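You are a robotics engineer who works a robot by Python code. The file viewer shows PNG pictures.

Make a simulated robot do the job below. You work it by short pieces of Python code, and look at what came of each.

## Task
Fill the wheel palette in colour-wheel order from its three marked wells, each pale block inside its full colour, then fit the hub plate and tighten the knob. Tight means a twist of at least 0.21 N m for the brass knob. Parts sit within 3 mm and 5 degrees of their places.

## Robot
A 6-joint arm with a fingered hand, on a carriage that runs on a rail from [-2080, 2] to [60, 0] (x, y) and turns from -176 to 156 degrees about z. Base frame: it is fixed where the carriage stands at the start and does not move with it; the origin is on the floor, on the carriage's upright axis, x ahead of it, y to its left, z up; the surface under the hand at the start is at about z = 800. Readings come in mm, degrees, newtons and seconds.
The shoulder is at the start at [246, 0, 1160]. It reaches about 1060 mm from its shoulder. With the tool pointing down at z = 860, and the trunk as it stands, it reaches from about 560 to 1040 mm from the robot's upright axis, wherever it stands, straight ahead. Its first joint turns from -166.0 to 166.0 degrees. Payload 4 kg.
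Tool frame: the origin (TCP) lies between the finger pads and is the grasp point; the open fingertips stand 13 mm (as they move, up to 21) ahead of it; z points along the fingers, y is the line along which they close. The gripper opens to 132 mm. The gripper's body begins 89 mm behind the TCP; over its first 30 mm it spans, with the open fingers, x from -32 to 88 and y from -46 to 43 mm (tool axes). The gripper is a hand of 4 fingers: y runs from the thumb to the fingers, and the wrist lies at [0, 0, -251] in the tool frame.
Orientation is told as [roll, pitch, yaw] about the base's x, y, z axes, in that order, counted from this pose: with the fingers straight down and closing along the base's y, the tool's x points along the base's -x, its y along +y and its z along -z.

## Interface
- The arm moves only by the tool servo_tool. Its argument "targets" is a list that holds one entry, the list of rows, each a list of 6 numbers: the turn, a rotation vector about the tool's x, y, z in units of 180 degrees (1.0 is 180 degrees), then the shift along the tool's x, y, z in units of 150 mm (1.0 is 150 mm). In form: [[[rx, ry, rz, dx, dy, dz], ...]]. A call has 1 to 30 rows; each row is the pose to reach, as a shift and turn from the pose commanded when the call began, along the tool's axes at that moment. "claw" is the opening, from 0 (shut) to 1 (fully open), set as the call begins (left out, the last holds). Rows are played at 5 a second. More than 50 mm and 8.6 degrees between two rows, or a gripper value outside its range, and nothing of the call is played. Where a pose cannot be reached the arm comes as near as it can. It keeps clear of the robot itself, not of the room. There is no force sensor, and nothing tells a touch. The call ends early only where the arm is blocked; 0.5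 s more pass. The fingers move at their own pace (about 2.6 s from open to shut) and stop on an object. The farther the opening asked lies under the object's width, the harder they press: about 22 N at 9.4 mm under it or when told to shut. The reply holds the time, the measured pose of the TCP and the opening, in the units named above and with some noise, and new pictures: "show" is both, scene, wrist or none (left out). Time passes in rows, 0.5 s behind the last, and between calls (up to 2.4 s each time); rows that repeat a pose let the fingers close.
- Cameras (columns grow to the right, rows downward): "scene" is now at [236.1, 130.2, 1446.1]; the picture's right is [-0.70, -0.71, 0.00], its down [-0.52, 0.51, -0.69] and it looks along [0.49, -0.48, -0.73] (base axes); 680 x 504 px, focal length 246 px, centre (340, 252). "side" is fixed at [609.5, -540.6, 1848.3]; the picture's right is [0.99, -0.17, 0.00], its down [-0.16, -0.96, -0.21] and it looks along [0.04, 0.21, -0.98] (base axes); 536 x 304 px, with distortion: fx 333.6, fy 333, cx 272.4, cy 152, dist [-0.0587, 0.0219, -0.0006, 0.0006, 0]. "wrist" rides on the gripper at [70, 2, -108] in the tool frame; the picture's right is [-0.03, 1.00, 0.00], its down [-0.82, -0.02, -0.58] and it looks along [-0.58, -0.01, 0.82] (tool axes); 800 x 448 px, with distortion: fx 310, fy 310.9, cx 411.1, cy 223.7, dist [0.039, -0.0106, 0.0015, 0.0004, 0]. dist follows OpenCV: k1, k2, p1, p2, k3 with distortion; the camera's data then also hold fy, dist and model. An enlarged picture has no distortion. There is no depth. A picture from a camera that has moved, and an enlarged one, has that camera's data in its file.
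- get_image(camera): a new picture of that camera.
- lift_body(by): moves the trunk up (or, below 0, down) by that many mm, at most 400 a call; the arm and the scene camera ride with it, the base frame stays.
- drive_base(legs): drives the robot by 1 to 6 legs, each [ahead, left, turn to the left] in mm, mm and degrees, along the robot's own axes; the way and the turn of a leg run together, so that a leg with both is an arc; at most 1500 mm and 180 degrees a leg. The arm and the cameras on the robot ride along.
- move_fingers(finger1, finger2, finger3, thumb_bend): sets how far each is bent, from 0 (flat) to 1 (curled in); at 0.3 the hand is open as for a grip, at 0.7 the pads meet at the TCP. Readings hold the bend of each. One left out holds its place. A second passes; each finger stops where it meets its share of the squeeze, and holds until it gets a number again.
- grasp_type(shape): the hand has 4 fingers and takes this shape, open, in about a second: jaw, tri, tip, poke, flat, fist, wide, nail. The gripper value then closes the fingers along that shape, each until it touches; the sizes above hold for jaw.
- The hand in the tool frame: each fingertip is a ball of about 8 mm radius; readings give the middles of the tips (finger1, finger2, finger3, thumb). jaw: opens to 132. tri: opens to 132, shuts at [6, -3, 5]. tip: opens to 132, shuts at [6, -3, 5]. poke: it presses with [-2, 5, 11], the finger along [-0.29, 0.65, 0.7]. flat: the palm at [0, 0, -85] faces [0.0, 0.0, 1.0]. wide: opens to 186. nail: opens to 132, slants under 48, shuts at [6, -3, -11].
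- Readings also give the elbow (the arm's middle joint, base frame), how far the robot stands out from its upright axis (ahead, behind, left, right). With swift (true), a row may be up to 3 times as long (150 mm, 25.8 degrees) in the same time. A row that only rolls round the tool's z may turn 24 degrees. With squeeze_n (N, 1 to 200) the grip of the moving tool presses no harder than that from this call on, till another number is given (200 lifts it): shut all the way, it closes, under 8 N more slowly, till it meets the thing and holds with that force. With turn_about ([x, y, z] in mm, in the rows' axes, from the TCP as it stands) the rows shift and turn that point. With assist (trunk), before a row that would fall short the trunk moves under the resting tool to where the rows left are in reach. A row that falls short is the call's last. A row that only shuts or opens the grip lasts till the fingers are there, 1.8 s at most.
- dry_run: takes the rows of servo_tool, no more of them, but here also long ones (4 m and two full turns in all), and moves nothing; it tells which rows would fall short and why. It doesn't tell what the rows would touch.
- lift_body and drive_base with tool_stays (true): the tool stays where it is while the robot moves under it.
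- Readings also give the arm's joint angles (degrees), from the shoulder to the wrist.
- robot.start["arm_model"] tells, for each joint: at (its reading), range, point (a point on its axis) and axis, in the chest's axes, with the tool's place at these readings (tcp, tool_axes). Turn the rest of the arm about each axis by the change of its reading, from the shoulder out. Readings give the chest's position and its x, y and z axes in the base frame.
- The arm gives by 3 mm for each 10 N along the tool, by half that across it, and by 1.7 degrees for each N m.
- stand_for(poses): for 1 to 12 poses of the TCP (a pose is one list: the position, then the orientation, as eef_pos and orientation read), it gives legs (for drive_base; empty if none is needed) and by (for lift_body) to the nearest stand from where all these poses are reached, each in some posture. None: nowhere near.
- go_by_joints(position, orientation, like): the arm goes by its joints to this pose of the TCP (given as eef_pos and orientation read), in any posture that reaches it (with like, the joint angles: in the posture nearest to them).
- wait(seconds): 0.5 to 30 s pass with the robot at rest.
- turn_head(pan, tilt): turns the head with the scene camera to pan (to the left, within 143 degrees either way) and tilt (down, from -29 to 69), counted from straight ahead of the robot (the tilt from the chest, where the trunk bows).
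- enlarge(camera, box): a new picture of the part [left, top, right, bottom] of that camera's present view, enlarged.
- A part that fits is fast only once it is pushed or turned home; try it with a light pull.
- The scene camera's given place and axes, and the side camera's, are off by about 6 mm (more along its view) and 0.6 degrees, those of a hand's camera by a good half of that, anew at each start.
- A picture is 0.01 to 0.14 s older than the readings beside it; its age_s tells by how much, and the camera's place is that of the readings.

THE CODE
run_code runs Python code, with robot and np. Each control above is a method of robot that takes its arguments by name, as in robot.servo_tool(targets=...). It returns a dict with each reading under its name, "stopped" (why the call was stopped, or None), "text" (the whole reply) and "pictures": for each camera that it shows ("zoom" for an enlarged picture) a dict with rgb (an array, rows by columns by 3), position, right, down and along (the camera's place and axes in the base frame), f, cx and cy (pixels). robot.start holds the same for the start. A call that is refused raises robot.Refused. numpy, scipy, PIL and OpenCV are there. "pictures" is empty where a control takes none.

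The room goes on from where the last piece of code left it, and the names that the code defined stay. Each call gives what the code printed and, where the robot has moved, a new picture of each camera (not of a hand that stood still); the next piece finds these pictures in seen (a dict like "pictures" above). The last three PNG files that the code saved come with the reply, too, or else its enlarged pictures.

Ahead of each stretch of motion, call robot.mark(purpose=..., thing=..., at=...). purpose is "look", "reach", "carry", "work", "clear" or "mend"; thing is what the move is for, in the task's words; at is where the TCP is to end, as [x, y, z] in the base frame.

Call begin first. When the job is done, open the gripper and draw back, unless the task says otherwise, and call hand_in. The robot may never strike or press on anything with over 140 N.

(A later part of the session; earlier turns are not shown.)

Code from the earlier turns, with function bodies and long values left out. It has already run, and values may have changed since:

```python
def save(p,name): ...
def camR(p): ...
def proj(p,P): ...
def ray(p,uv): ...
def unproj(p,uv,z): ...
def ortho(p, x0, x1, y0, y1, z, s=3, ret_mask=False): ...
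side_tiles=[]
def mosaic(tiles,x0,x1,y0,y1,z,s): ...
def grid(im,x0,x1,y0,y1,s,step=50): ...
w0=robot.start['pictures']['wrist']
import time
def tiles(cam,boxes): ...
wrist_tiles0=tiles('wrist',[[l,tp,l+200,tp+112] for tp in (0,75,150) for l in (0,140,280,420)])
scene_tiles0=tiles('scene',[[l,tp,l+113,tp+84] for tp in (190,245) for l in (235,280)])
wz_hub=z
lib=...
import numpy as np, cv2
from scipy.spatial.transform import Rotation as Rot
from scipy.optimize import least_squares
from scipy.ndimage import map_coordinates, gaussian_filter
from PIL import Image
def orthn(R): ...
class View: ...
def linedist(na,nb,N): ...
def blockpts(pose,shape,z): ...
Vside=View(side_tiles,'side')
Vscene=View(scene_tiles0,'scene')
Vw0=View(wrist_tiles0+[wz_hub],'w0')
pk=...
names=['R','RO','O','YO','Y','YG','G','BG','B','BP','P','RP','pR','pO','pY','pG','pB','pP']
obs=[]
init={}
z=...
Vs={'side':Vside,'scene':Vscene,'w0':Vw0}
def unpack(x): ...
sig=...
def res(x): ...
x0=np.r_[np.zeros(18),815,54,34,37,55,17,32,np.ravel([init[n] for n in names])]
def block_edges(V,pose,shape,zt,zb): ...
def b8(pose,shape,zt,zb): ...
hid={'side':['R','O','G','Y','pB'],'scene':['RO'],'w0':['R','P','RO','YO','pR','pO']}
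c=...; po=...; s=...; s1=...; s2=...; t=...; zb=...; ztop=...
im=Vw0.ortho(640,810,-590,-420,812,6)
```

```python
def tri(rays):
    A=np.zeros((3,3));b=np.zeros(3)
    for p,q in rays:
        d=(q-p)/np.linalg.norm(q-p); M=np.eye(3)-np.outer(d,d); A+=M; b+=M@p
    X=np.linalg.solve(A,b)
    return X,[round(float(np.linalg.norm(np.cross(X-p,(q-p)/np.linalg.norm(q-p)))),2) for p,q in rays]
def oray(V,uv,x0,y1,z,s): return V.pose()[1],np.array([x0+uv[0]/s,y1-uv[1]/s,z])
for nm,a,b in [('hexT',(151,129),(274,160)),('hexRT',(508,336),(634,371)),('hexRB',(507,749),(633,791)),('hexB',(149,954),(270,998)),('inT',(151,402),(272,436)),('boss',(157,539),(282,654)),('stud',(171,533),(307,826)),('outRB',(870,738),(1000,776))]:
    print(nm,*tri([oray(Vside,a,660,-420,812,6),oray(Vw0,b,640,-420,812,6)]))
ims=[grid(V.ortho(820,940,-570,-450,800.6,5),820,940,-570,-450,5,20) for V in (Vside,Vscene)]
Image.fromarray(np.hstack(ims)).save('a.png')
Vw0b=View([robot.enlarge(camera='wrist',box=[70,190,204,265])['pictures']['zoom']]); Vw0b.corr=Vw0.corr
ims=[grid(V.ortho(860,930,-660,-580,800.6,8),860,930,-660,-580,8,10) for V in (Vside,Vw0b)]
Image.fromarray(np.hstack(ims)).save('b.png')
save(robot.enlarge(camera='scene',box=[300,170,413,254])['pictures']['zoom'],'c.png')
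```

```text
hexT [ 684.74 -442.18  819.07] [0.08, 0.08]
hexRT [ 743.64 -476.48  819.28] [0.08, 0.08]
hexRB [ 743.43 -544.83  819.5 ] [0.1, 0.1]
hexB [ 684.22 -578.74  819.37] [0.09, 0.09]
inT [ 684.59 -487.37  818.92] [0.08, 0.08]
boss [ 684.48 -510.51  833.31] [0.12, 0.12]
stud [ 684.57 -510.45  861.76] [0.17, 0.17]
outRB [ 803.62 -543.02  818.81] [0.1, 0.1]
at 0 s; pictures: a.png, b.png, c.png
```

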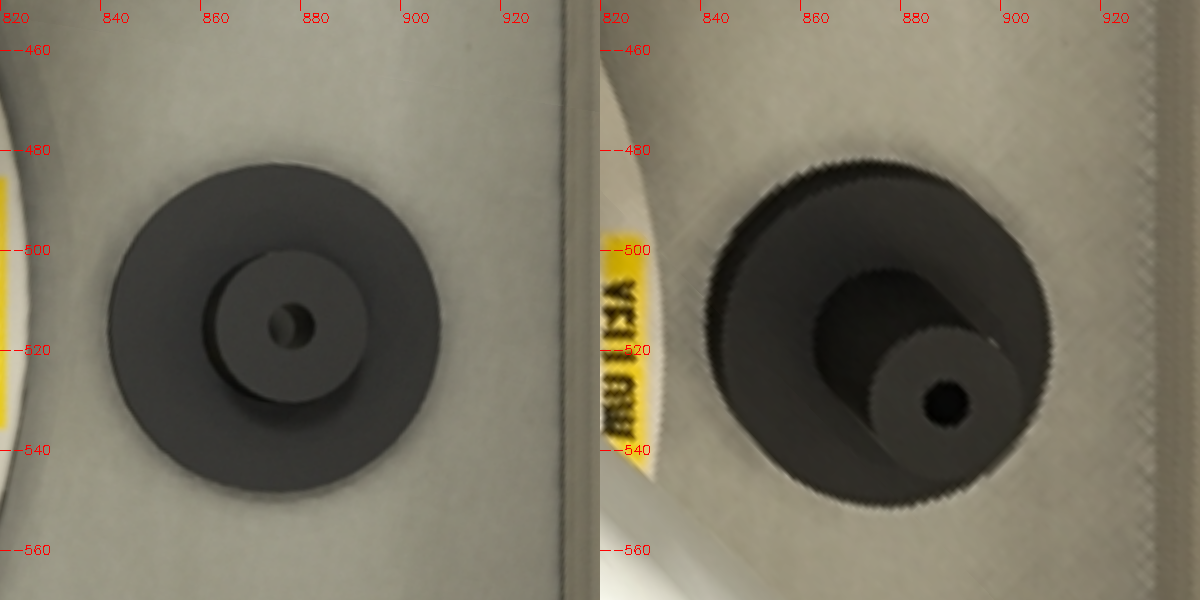

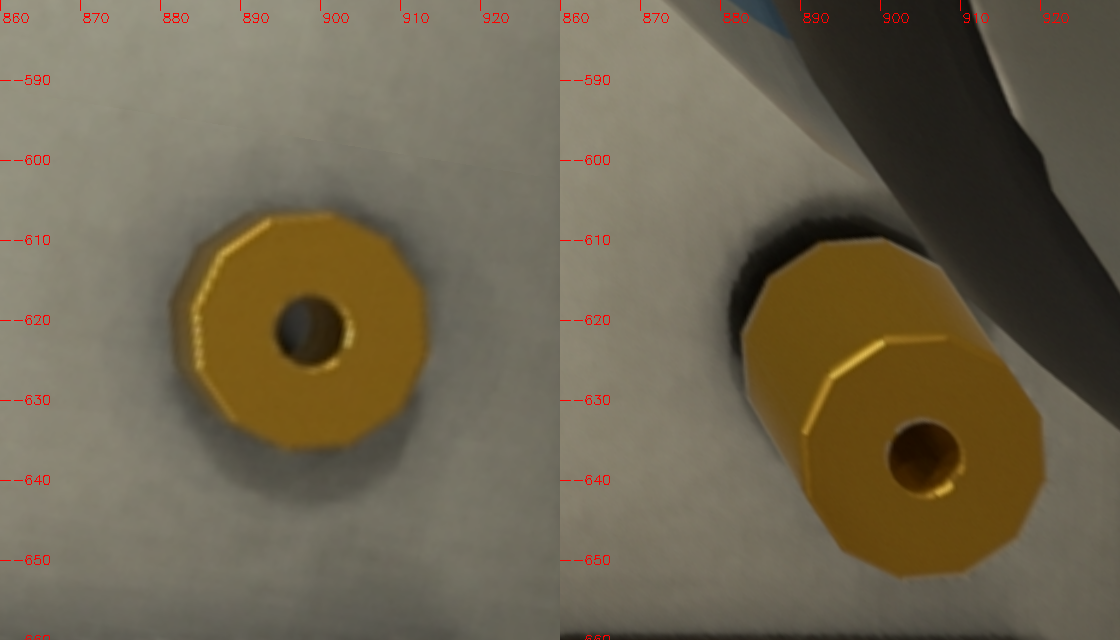

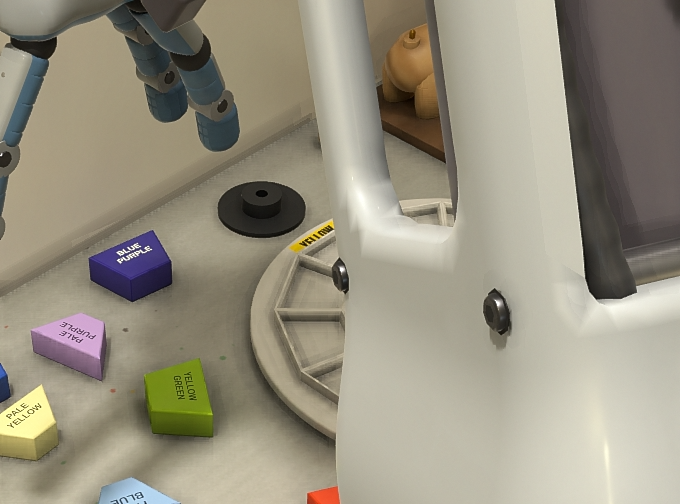

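```python
save(robot.enlarge(camera='scene',box=[250,120,385,225])['pictures']['zoom'],'a.png')
robot.mark(purpose='reach',thing='first colour block (hand shape)',at=[713.7,-223.9,1054.8])
r=robot.grasp_type(shape='tip'); print(r['text'])
save(robot.enlarge(camera='scene',box=[250,120,385,225])['pictures']['zoom'],'b.png')
```

```text
clock: 0.9
eef_pos: [713.7, -223.9, 1054.8]
orientation: [-0.1, -0.1, 0.1]
width: 131.9
shape: tip
bend: [0.3, 0.3, 0.3, 0.3]
fingertips: [[18.6, 73.8, 4.6], [-18.4, 74.6, 4.6], [-18.2, -73.3, 5.3], [17.9, -74.1, 4.2]]
joint angles: [25.6, 24.6, 0.0, 107.4, -0.1, 47.9, -115.5]
elbow: [438.3, -93.9, 1529.5]
trunk travel left (down, up): [-475.0, 153.0]
robot x, y, heading: [1.6, -2.9, -0.0]
stands out: [776.0, 2310.0, 238.0, 307.0]
chest position: [245.8, 0.1, 1160.7]
chest axes: [[1.0, 0.0, 0.0], [0.0, 1.0, 0.0], [0.0, 0.0, 1.0]]
head pan, tilt: [-44.7, 46.6]
at 1 s; pictures: scene, wrist, side, a.png, b.png
```

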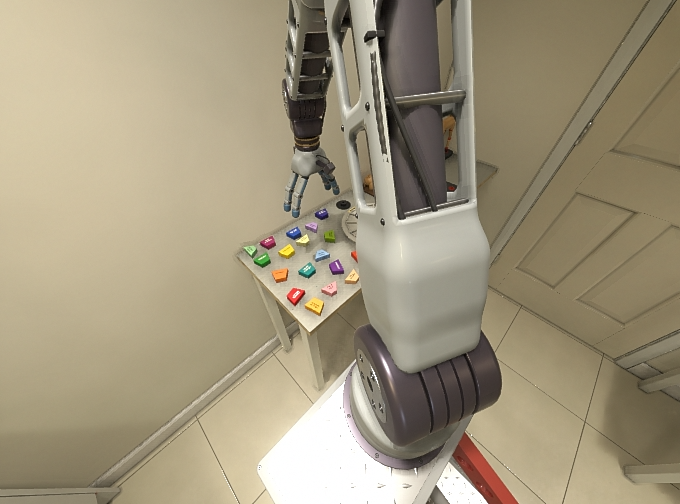

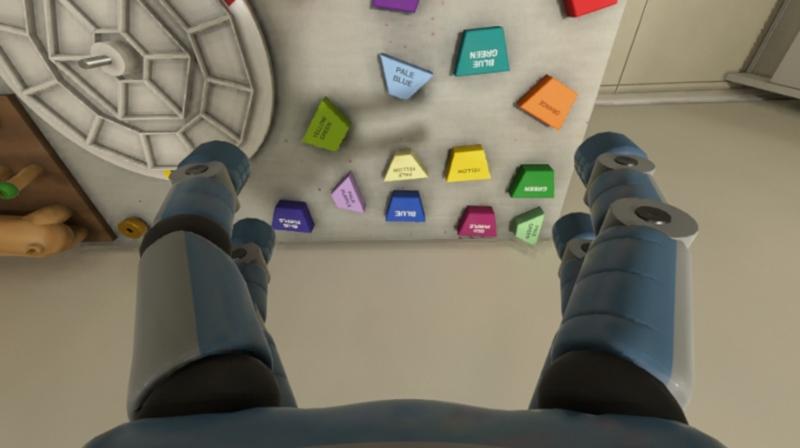

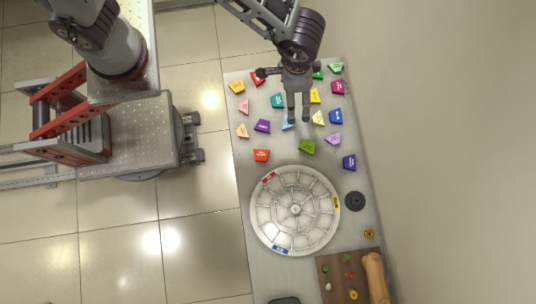

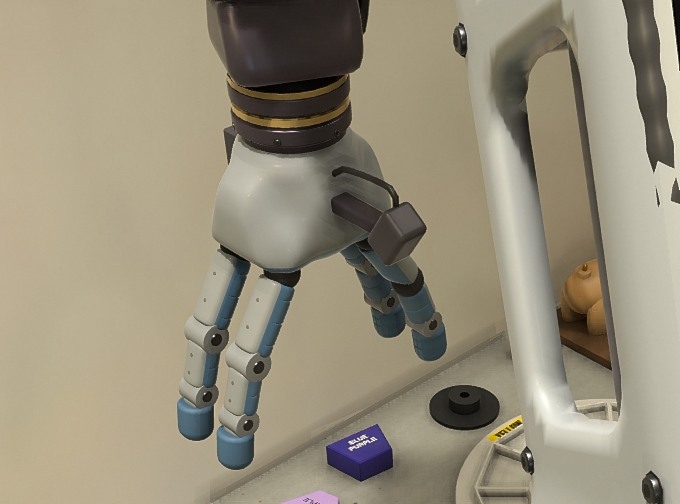

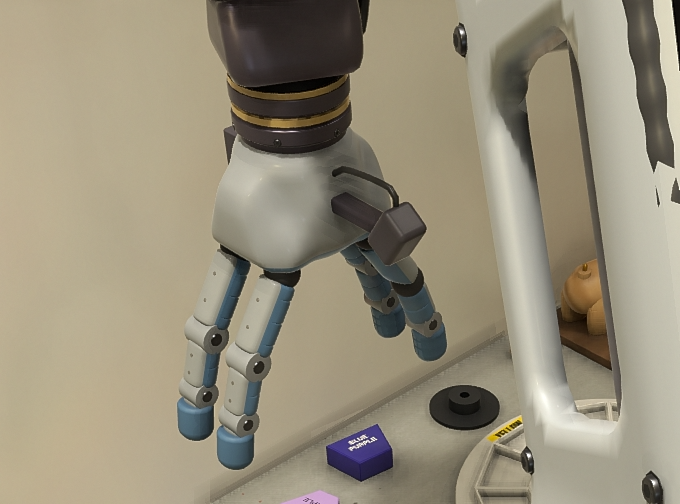

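```python
tl=[robot.enlarge(camera='scene',box=b)['pictures']['zoom'] for b in ([180,330,300,420],[90,410,210,500])]
Vb=View(tl); Vb.corr=Vscene.corr
Image.fromarray(grid(Vb.ortho(700,1200,-150,550,0,1.3),700,1200,-150,550,1.3)).save('a.png')
z=robot.enlarge(camera='wrist',box=[480,180,614,255])['pictures']['zoom']; save(z,'b.png')
z=robot.enlarge(camera='side',box=[250,35,370,125])['pictures']['zoom']; save(z,'c.png')
```

```text
at 1 s; pictures: a.png, b.png, c.png
```

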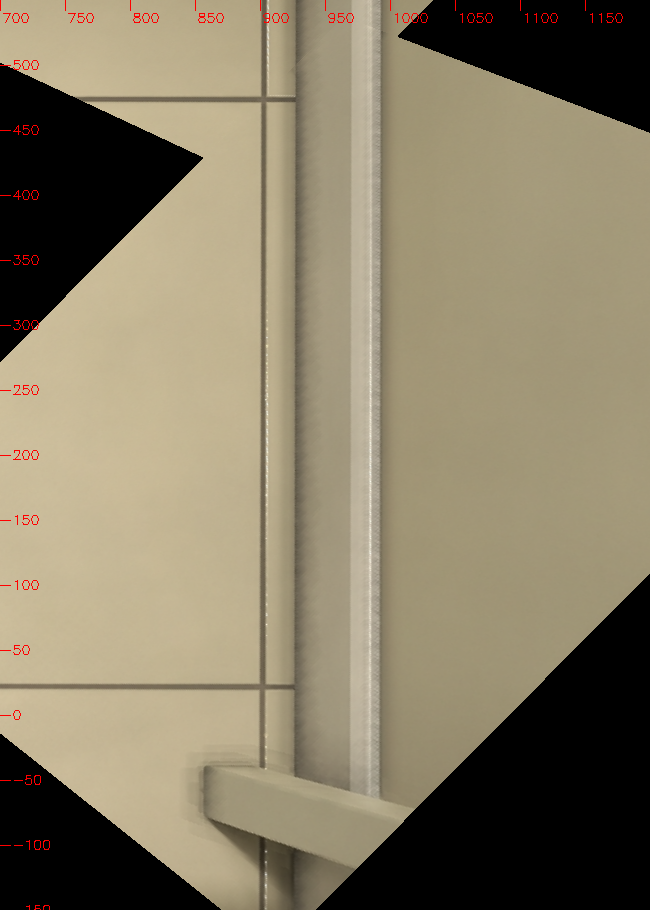

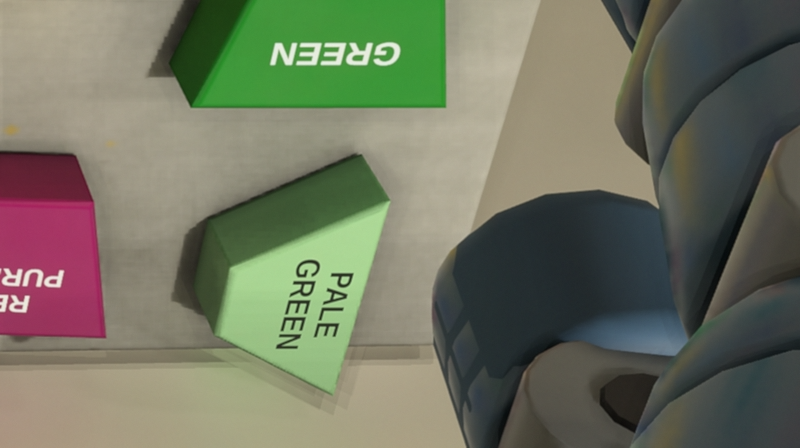

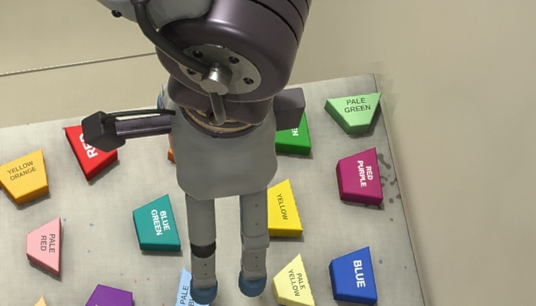

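```python
lib2 = r'''
R0=np.diag([-1.,1,-1])
def Rof(o): return Rot.from_euler('xyz',o,degrees=True).as_matrix()@R0
def oof(R): return Rot.from_matrix(R@R0).as_euler('xyz',degrees=True)
def Rz(a): return Rot.from_euler('z',a,degrees=True).as_matrix()
def Ryaw(psi,tilt=0,tdir=0):
    """tool down with yaw psi; the hand's top leans by tilt toward the direction tdir (deg in the base xy)"""
    ax=np.array([-np.sin(np.radians(tdir)),np.cos(np.radians(tdir)),0])
    return Rot.from_rotvec(ax*np.radians(tilt)).as_matrix()@Rz(psi)@R0
class S: pass
def rows_of(poses):
    out=[]
    for p,R in poses:
        out.append([float(v) for v in np.r_[Rot.from_matrix(S.R.T@R).as_rotvec()/np.pi,S.R.T@(np.array(p)-S.p)/150]])
    return out
def note(r):
    S.r=r; S.mp=np.array(r['eef_pos'],float); S.mR=Rof(r['orientation'])
def status():
    r=S.r
    print('t',r['clock'],'pos',r['eef_pos'],'ori',r['orientation'],'| meas-cmd',np.round(S.mp-S.p,1),np.round(np.degrees(Rot.from_matrix(S.mR@S.R.T).as_rotvec()),2),'w',r['width'],'J',r['joint angles'],'STOP' if r['stopped'] else '',r['stopped'] or '')
def play(poses,claw=None,quiet=False,**kw):
    for i in range(0,len(poses),30):
        ch=poses[i:i+30]; a=dict(kw)
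        if claw is not None and i==0: a['claw']=float(claw)
        r=robot.servo_tool(targets=[rows_of(ch)],**a); note(r)
        S.p=np.array(ch[-1][0],float); S.R=ch[-1][1]
        if r['stopped']:
            status(); print(r['text']); raise RuntimeError('stopped: '+str(r['stopped']))
    if not quiet: status()
    return r
def wpose(w): return np.array(w[:3],float),Rot.from_rotvec(np.radians([w[4],w[5],0])).as_matrix()@Rz(w[3])@R0
def W(p,psi,tilt=0,tdir=0): return np.r_[p,psi,-tilt*np.sin(np.radians(tdir)),tilt*np.cos(np.radians(tdir))]
def path(ws,v=44,om=8.2,v0=None,v1=None,blend=30,acc=14):
    """ws: waypoints x,y,z,psi,tiltx,tilty. Corners are rounded; speed eases in and out. Returns rows (as W)."""
    ws=[np.array(w,float) for w in ws]
    def L(d): return max(np.linalg.norm(d[:3]),np.linalg.norm(d[3:])*v/om)
    pts=[ws[0]]
    for i in range(1,len(ws)-1):
        a,b,c=ws[i-1],ws[i],ws[i+1]
        fa=min(0.5,blend/max(np.linalg.norm((b-a)[:3]),1e-6)); fc=min(0.5,blend/max(np.linalg.norm((c-b)[:3]),1e-6))
        A=b+(a-b)*fa; C=b+(c-b)*fc
        for t in np.linspace(0,1,14): pts.append((1-t)**2*A+2*t*(1-t)*b+t*t*C)
    pts.append(ws[-1]); pts=np.array(pts)
    s=np.r_[0,np.cumsum([L(d) for d in np.diff(pts,axis=0)])]; T=s[-1]
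    v0=10 if v0 is None else v0; v1=6 if v1 is None else v1
    n=1
    while True:
        st=np.array([min(v,v0+acc*i,v1+acc*0.7*(n-1-i)) for i in range(n)])
        if st.sum()>=T: break
        n+=1
    ss=np.cumsum(st)*T/st.sum()
    return [np.array([np.interp(q,s,pts[:,k]) for k in range(6)]) for q in ss]
def go(ws,claw=None,v=44,om=8.2,v0=None,v1=None,blend=30,acc=14,pre=0,**kw):
    rows=[S.w.copy()]*pre+path([S.w]+list(ws),v,om,v0,v1,blend,acc)
    r=play([wpose(w) for w in rows],claw,**kw); S.w=rows[-1].copy(); return r
def wristview(boxes=(),name=''):
    r=robot.get_image(camera='wrist'); tl=[r['pictures']['wrist']]
    for b in boxes: tl.append(robot.enlarge(camera='wrist',box=[int(v) for v in b])['pictures']['zoom'])
    V=View(tl,name); V.tp=S.mp.copy(); V.tR=S.mR.copy(); V.tips=np.array(S.r['fingertips']); V.w=S.w.copy(); V.J=S.r['joint angles']
    return V
'''
open('lib2.py','w').write(lib2); exec(lib2)
note(r); S.p=S.mp.copy(); S.R=S.mR.copy(); S.w=W(S.p,0.1)
Vw0.tp=S.mp.copy(); Vw0.tR=S.mR.copy(); Vw0.tips=np.array(r['fingertips'])
robot.mark(purpose='reach',thing='red-orange block',at=[608,-328,822])
r=go([W([640,-300,915],-10)],claw=54/132)
print(r['text'])
save(robot.enlarge(camera='scene',box=[280,170,400,290])['pictures']['zoom'],'a.png')
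```

```text
t 3.0 pos [640.5, -299.8, 913.4] ori [0.0, 0.0, -10.0] | meas-cmd [ 0.5  0.2 -1.6] [0. 0. 0.] w 51.1 J [37.2, 36.2, 0.0, 115.4, -0.1, 28.4, -117.0]  
clock: 3.0
eef_pos: [640.5, -299.8, 913.4]
orientation: [0.0, 0.0, -10.0]
width: 51.1
shape: tip
bend: [0.57, 0.57, 0.57, 0.53]
fingertips: [[18.7, 30.2, 3.5], [-17.7, 29.7, 4.0], [-18.4, -29.3, 3.3], [18.0, -34.3, 5.5]]
joint angles: [37.2, 36.2, 0.0, 115.4, -0.1, 28.4, -117.0]
elbow: [471.2, -172.7, 1480.0]
joints allow a turn about the tool's z of: [290.0, -50.0]
trunk travel left (down, up): [-475.0, 153.0]
robot x, y, heading: [1.6, -2.9, -0.0]
stands out: [705.0, 2310.0, 238.0, 371.0]
chest position: [245.8, 0.1, 1160.7]
chest axes: [[1.0, 0.0, 0.0], [0.0, 1.0, 0.0], [0.0, 0.0, 1.0]]
head pan, tilt: [-44.7, 46.6]
at 3 s; pictures: scene, wrist, side, a.png
```

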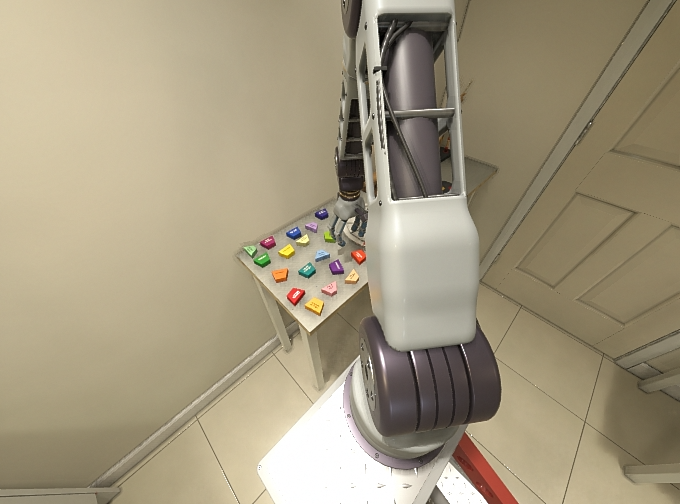

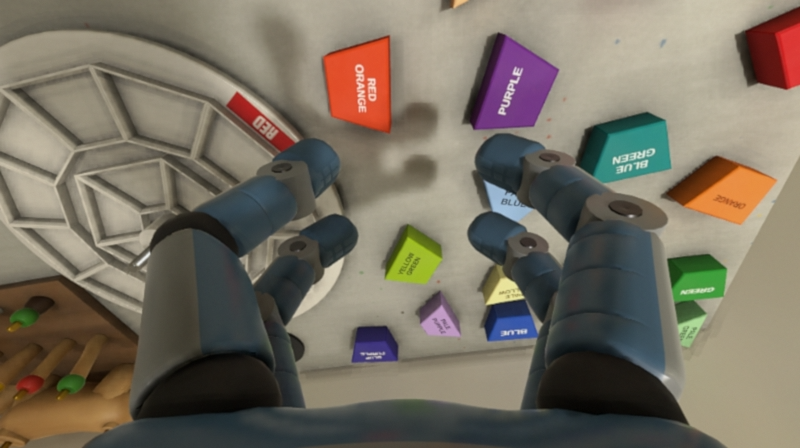

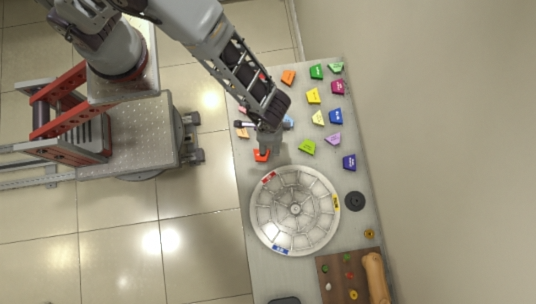

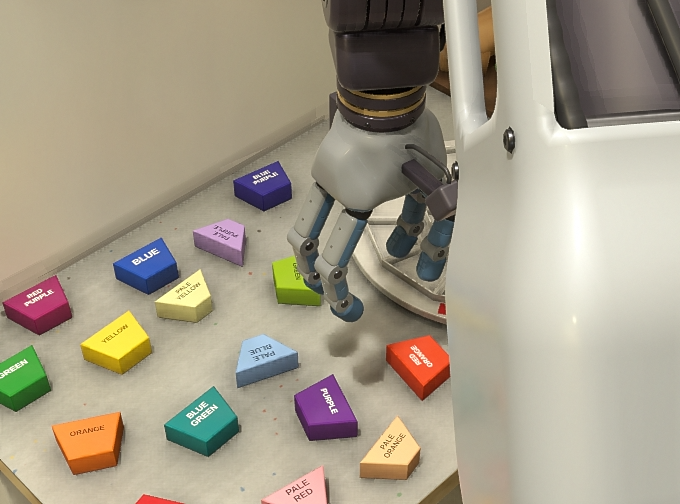

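```python
r2=robot.get_image(camera='wrist'); print(r2.keys(), r2['text'])
Vw1=wristview([[l,tp,l+267,tp+150] for tp in (0,110,220) for l in (0,180,360,533)],'w1')
save(robot.enlarge(camera='wrist',box=[250,110,590,300])['pictures']['zoom'],'a.png')
save(robot.enlarge(camera='scene',box=[320,195,375,255])['pictures']['zoom'],'b.png')
save(robot.enlarge(camera='side',box=[225,112,314,162])['pictures']['zoom'],'c.png')
```

```text
dict_keys(['stopped', 'text', 'taken', 'pictures']) taken
at 3 s; pictures: a.png, b.png, c.png
```

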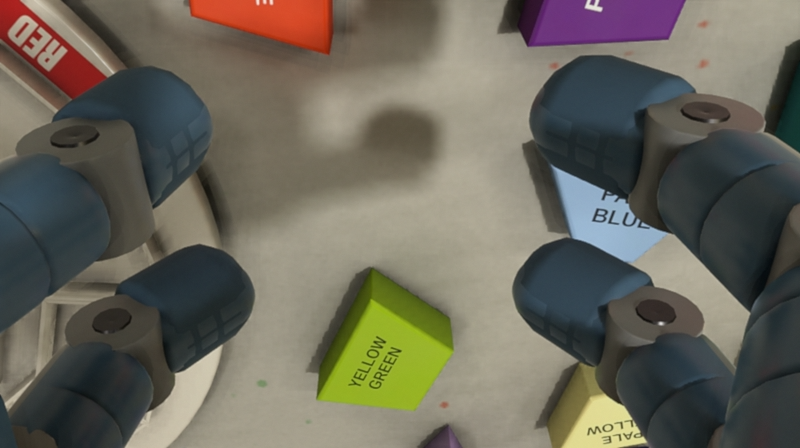

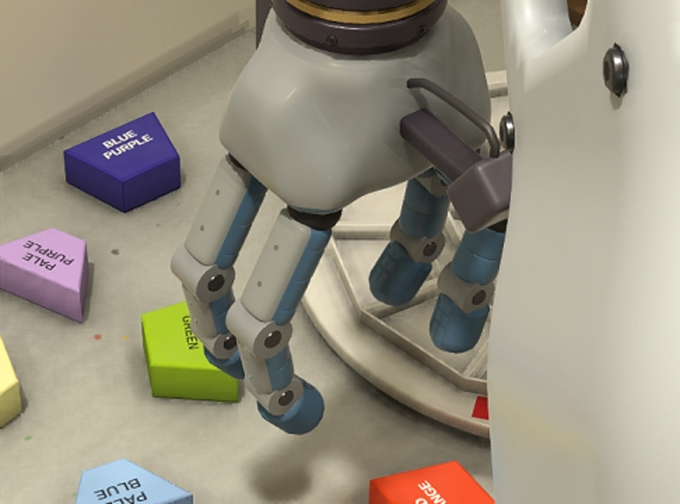

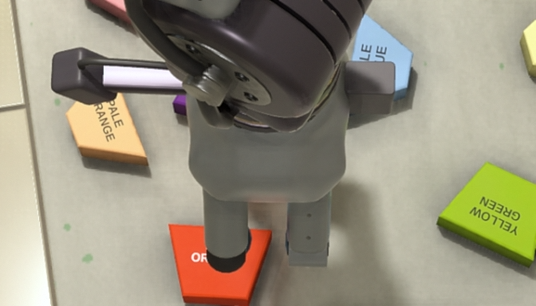

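```python
np.set_printoptions(precision=3,suppress=True,linewidth=160)
for V in (Vw0,Vw1):
    print(V.tR.T@(V.p0-V.tp), (V.R0@V.tR).round(4).tolist())
    print([t['position'].tolist() for t in V.tiles[:4]])
print(Vw1.p0, S.R.T@(Vw1.p0-S.p), (Vw1.R0@S.R).round(4))
print(robot.start['text'])
Vw1.corr=Vw0.corr.copy()
def toolplane(V,xp,y0,y1,z0,z1,sc):
    ys=y0+np.arange(int((y1-y0)*sc))/sc; zs=z0+np.arange(int((z1-z0)*sc))/sc
    Y,Z=np.meshgrid(ys,zs); Pt=np.stack([np.full(Y.shape,xp,float),Y,Z],-1)
    P=Pt@V.tR.T+V.tp; o,d=V.sample(V.norm(P)); o[V.depth(P)<5]=0
    im=np.ascontiguousarray(o.clip(0,255).astype(np.uint8))
    for y in range(int(np.ceil(y0/10))*10,y1,10): cv2.putText(im,str(y),(int((y-y0)*sc),12),0,0.35,(255,0,0),1); cv2.line(im,(int((y-y0)*sc),0),(int((y-y0)*sc),20),(255,0,0),1)
    for z in range(int(np.ceil(z0/10))*10,z1,10): cv2.putText(im,str(z),(0,int((z-z0)*sc)),0,0.35,(255,0,0),1); cv2.line(im,(0,int((z-z0)*sc)),(20,int((z-z0)*sc)),(255,0,0),1)
    for t in V.tips:
        if abs(t[0]-xp)<14: cv2.circle(im,(int((t[1]-y0)*sc),int((t[2]-z0)*sc)),int(8*sc),(0,255,0),1)
    return im
Vw0f=View([w0]+wrist_tiles0); Vw0f.corr=Vw0.corr; Vw0f.tp=Vw0.tp; Vw0f.tR=Vw0.tR; Vw0f.tips=Vw0.tips
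Image.fromarray(np.vstack([toolplane(Vw1,28,-100,100,-95,20,5),toolplane(Vw0f,28,-100,100,-95,20,5)])).save('a.png')
Image.fromarray(np.vstack([toolplane(Vw1,18,-100,100,-95,20,5),toolplane(Vw1,-18,-100,100,-95,20,5)])).save('b.png')
```

```text
[  69.407    0.63  -109.923] [[-0.0265, 0.9996, 0.001], [-0.8173, -0.0211, -0.5758], [-0.5756, -0.0161, 0.8176]]
[[644.1, -223.2, 1164.6], [644.1, -223.2, 1164.6], [644.1, -223.2, 1164.6], [644.1, -223.2, 1164.6]]
[  71.049    0.977 -110.3  ] [[-0.0273, 0.9996, 0.001], [-0.8168, -0.0218, -0.5765], [-0.5763, -0.0165, 0.8171]]
[[570.7, -286.5, 1023.7], [570.7, -286.5, 1023.7], [570.7, -286.5, 1023.7], [570.7, -286.5, 1023.7]]
[ 570.7 -286.5 1023.7] [  70.591    1.261 -108.7  ] [[-0.027  1.     0.001]
 [-0.817 -0.022 -0.577]
 [-0.576 -0.017  0.817]]
clock: 0.0
eef_pos: [713.7, -223.9, 1054.8]
orientation: [-0.1, -0.1, 0.1]
width: 131.9
shape: jaw
bend: [0.3, 0.3, 0.3, 0.3]
fingertips: [[18.6, 73.8, 4.6], [-18.4, 74.6, 4.6], [-18.2, -73.3, 5.3], [17.9, -74.1, 4.2]]
joint angles: [25.6, 24.6, 0.0, 107.4, -0.1, 47.9, -115.5]
elbow: [438.3, -93.9, 1529.5]
trunk travel left (down, up): [-475.0, 153.0]
robot x, y, heading: [1.6, -2.9, -0.0]
stands out: [776.0, 2310.0, 238.0, 307.0]
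chest position: [245.8, 0.1, 1160.7]
chest axes: [[1.0, 0.0, 0.0], [0.0, 1.0, 0.0], [0.0, 0.0, 1.0]]
head pan, tilt: [-44.7, 46.6]
at 3 s; pictures: a.png, b.png
```

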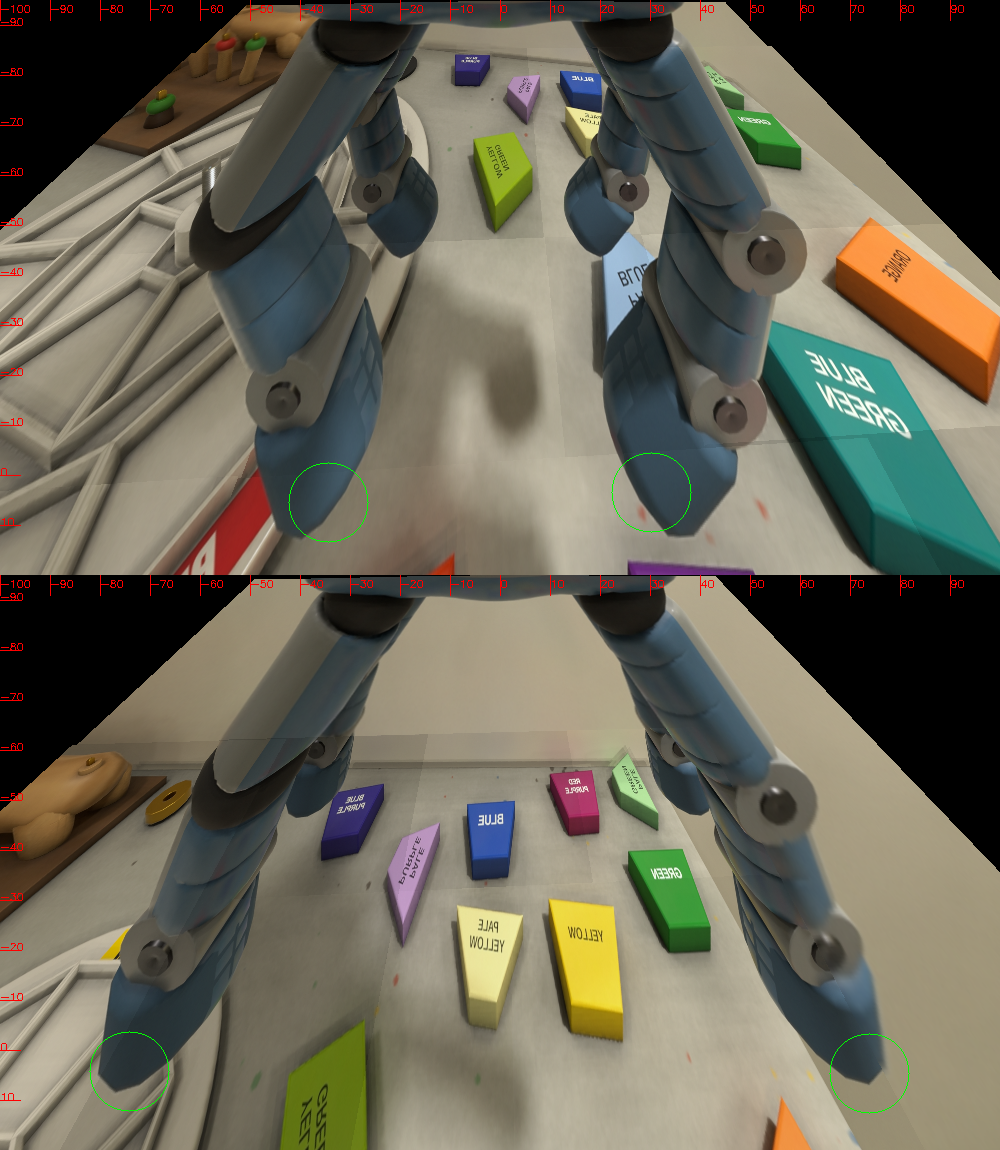

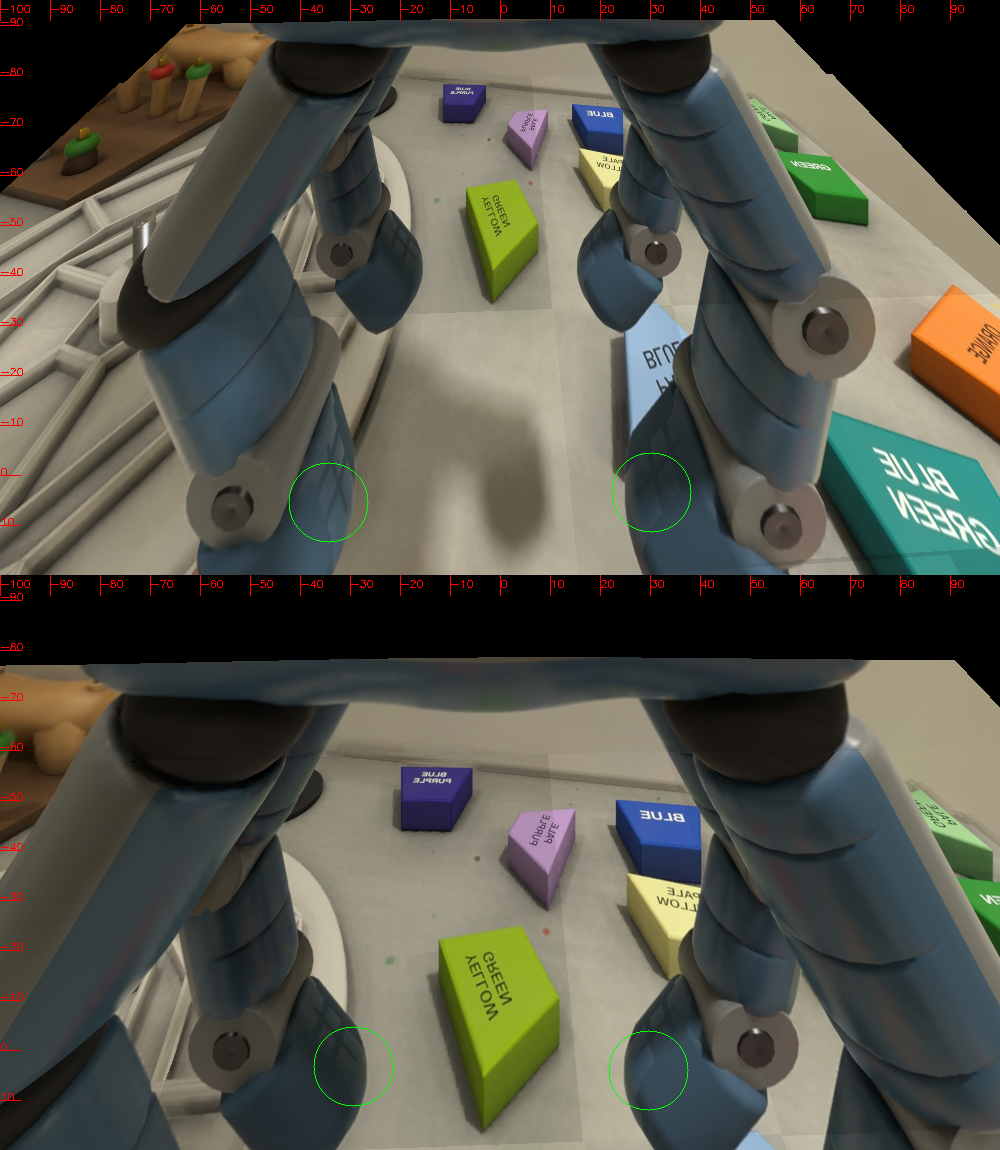

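```python
lib3 = r'''
def finger_chain(tip):
    sg=np.sign(tip[1]) if abs(tip[1])>1 else 1; y=abs(tip[1])
    dj=np.array([tip[0],sg*np.interp(y,[8,30,74],[28,45,67]),np.interp(y,[8,30,74],[-10,-13,-19])])
    mj=np.array([tip[0],sg*np.interp(y,[8,30,74],[48,53,56]),np.interp(y,[8,30,74],[-41,-44,-49])])
    return np.array([tip,dj,mj,[tip[0],sg*25,-88]])
def occluded(V,P,rad=13):
    if not hasattr(V,'tips'): return np.zeros(len(P),bool)
    c=V.pose()[1]; d=P-c; Ls=np.linalg.norm(d,axis=1); d=d/Ls[:,None]; out=np.zeros(len(P),bool)
    for t in V.tips:
        ch=finger_chain(t)@V.tR.T+V.tp
        pts=np.vstack([np.linspace(ch[i],ch[i+1],7) for i in range(3)])-c
        al=d@pts.T; dist=np.sqrt(np.maximum((pts**2).sum(1)[None]-al**2,0))
        out|=((dist<rad)&(al<Ls[:,None]+5)).any(1)
    R,p=V.pose(); n=V.norm(P); out|=(n[:,1]>0.55)|(V.depth(P)<20)
    return out
def wheel_segs(wp):
    """wp: cx,cy,ang,zf,r0,r1,hl,rb,zb,rd"""
    cx,cy,an,zf,r0,r1,hl,rb,zb,rd=wp; out=[]
    for a in (0,120,240):
        q=np.array([[r0,hl,zf],[r1,hl,zf],[r1,-hl,zf],[r0,-hl,zf]])@Rz(a+an).T+[cx,cy,0]
        out+=[(q[0],q[1]),(q[1],q[2]),(q[2],q[3])]
    t=np.radians(np.arange(0,361,20)); q=np.c_[cx+rb*np.cos(t),cy+rb*np.sin(t),np.full(len(t),zb)]
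    out+=[(q[i],q[i+1]) for i in range(18)]
    return np.array(out)
def get_edge(V,a,b,win,npt,**k):
    if V.depth(a)<20 or V.depth(b)<20: return None
    t,N,dep=V.edge(a,b,win=win,npt=npt,**k)
    if len(t)==0: return None
    m=~occluded(V,a+(b-a)*t[:,None])
    if m.sum()<min(2,npt): return None
    return N[m],dep
'''
open('lib3.py','w').write(lib3); exec(lib3)
# coarse per-view alignment of w1 with the known blocks
def fit_view(V,segs,wins=(3,1.5,0.8),prior=None,sig_=(.3,.3,.3,2,2,2),npt=6,verbose=True):
    prior=V.corr.copy() if prior is None else prior
    for win in wins:
        A=[];B=[];N=[];D=[]
        for a,b in segs:
            e=get_edge(V,a,b,win,npt if np.linalg.norm(b-a)>10 else 2)
            if e is None: continue
            for n in e[0]: A.append(a);B.append(b);N.append(n);D.append(e[1])
        A,B,N,D=map(np.array,(A,B,N,D))
        f=lambda c: np.r_[linedist(V.norm(A,c),V.norm(B,c),N)*D/(0.2*win+0.1),(c-prior)/sig_]
        s=least_squares(f,V.corr,loss='cauchy'); V.corr=s.x
    if verbose: print(V.name,'corr',V.corr,'n',len(N),'med',np.median(np.abs(s.fun[:-6]))*(0.2*win+0.1))
def shp(n): return s2 if n[0]=='p' else s1
def bsegs(V,n,pose=None,dz=0):
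    pose=po[n] if pose is None else pose
    P=b8(pose,shp(n),ztop+dz,zb+dz); return [(P[i],P[j]) for i,j in block_edges(V,pose,shp(n),ztop+dz,zb+dz)]
fit_view(Vw1,[sg for n in ['RO','P','BG','O','YG','pP','BP','R','B'] for sg in bsegs(Vw1,n)])
wp=np.array([684.5,-510.5,-0.2,812.6,120.5,134.3,25,14,833.3,139])
for V,nm in ((Vw1,'a.png'),(Vside,'b.png')):
    im=V.ortho(530,840,-660,-280,812.6,3.2); V.draw(im,wheel_segs(wp),530,-280,812.6,3.2); V.draw(im,bsegs(V,'RO')+bsegs(V,'YG'),530,-280,812.6,3.2,(0,255,255))
    Image.fromarray(im).save(nm)
```

```text
w1 corr [-0.073 -0.145 -0.114  0.386  1.997 -0.31 ] n 240 med 0.10143021160958189
at 3 s; pictures: a.png, b.png
```

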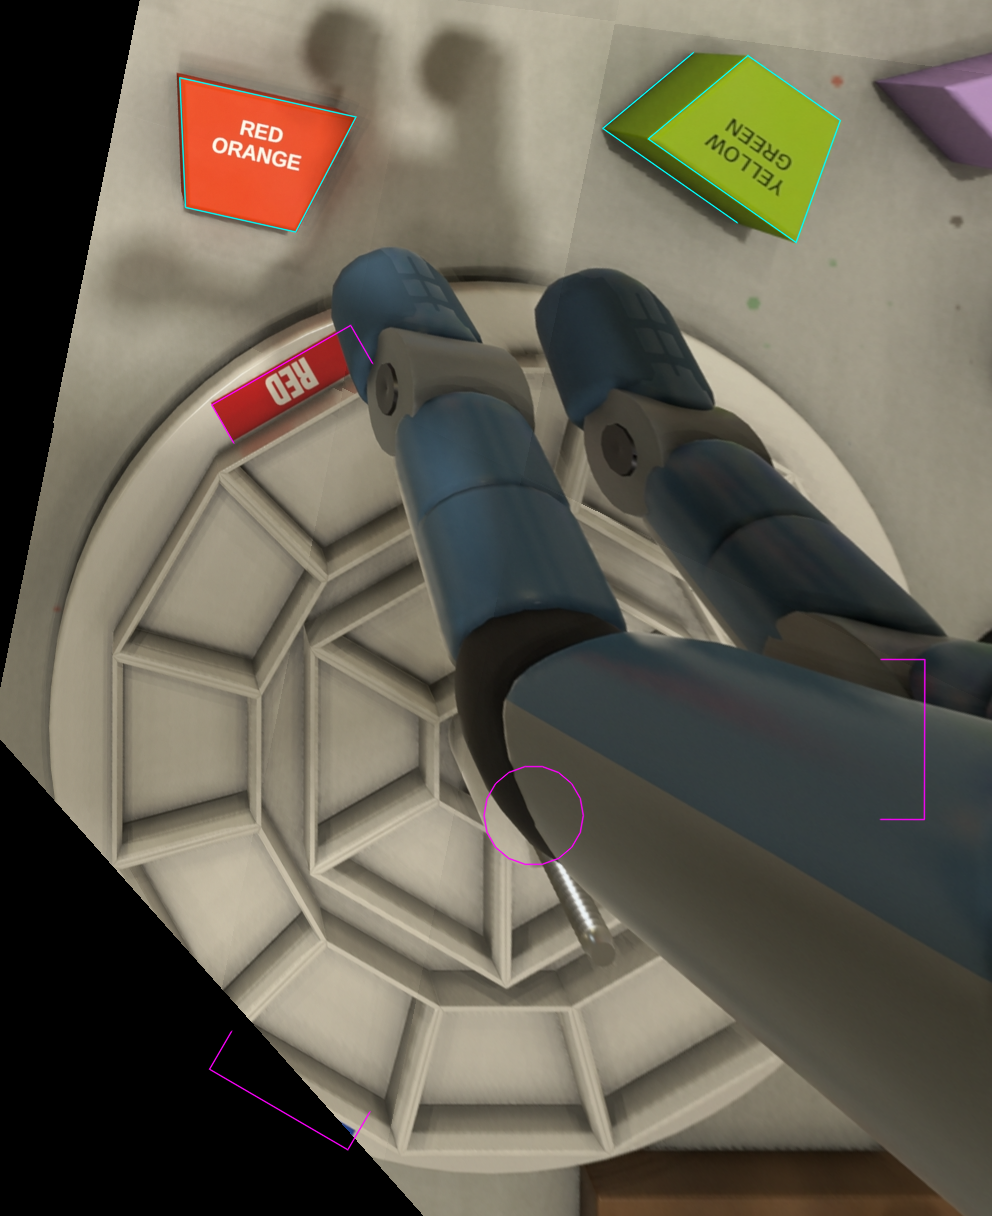

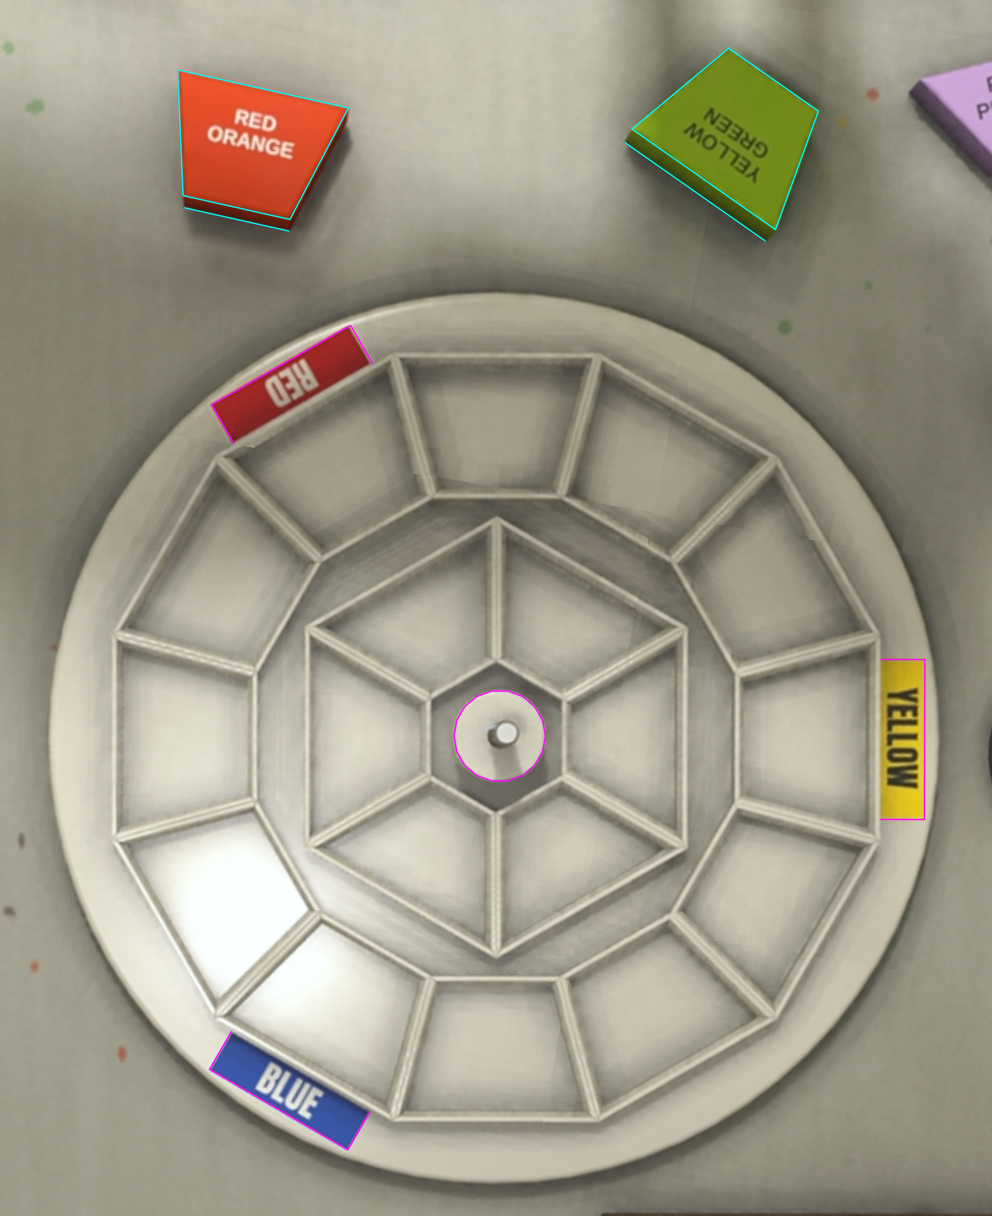

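```python
robot.mark(purpose='reach',thing='pale orange block',at=[561.5,-240.8,820])
r=robot.grasp_type(shape='jaw'); note(r)
th=po['pO'][2]; u=np.array([np.cos(np.radians(th)),np.sin(np.radians(th))]); c=po['pO'][:2]+3.3*u
r=go([W([c[0],c[1],852],th-90)],claw=38/132); print(r['text'])
Vw2=wristview([[l,tp,l+267,tp+150] for tp in (0,110,220) for l in (0,180,360,533)],'w2'); Vw2.corr=(Vw0.corr+Vw1.corr)/2
print(Vw2.tR.T@(Vw2.p0-Vw2.tp),S.R.T@(Vw2.p0-S.p))
fit_view(Vw2,[sg for n in ['RO','P','BG','O','YG','pP','pO','pR','pB','YO','R'] for sg in bsegs(Vw2,n)])
Image.fromarray(toolplane(Vw2,28,-100,100,-95,20,5)).save('a.png')
save(robot.enlarge(camera='scene',box=[310,215,390,300])['pictures']['zoom'],'b.png')
```

```text
t 6.8 pos [562.4, -242.0, 852.1] ori [0.0, 0.0, -78.1] | meas-cmd [ 0.9 -1.2  0.1] [ 0.    0.   -0.17] w 37.1 J [37.2, 38.3, 0.0, 132.0, -0.6, 9.7, -48.5]  
clock: 6.8
eef_pos: [562.4, -242.0, 852.1]
orientation: [0.0, 0.0, -78.1]
width: 37.1
shape: jaw
bend: [0.59, 0.59, 0.59, 0.59]
fingertips: [[17.5, 25.6, 4.6], [-18.2, 26.2, 4.5], [-18.0, -26.3, 5.3], [18.1, -26.1, 5.2]]
joint angles: [37.2, 38.3, 0.0, 132.0, -0.6, 9.7, -48.5]
elbow: [482.3, -179.6, 1465.5]
joints allow a turn about the tool's z of: [220.0, -120.0]
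trunk travel left (down, up): [-475.0, 153.0]
robot x, y, heading: [1.6, -2.9, -0.0]
stands out: [630.0, 2310.0, 238.0, 299.0]
chest position: [245.8, 0.1, 1160.7]
chest axes: [[1.0, 0.0, 0.0], [0.0, 1.0, 0.0], [0.0, 0.0, 1.0]]
head pan, tilt: [-44.7, 46.6]
[  70.594    1.08  -108.6  ] [  69.213    1.922 -108.7  ]
w2 corr [ 0.036 -0.257 -0.051  1.809  0.565 -2.286] n 138 med 0.13891951398503638
at 7 s; pictures: scene, wrist, side, a.png, b.png
```

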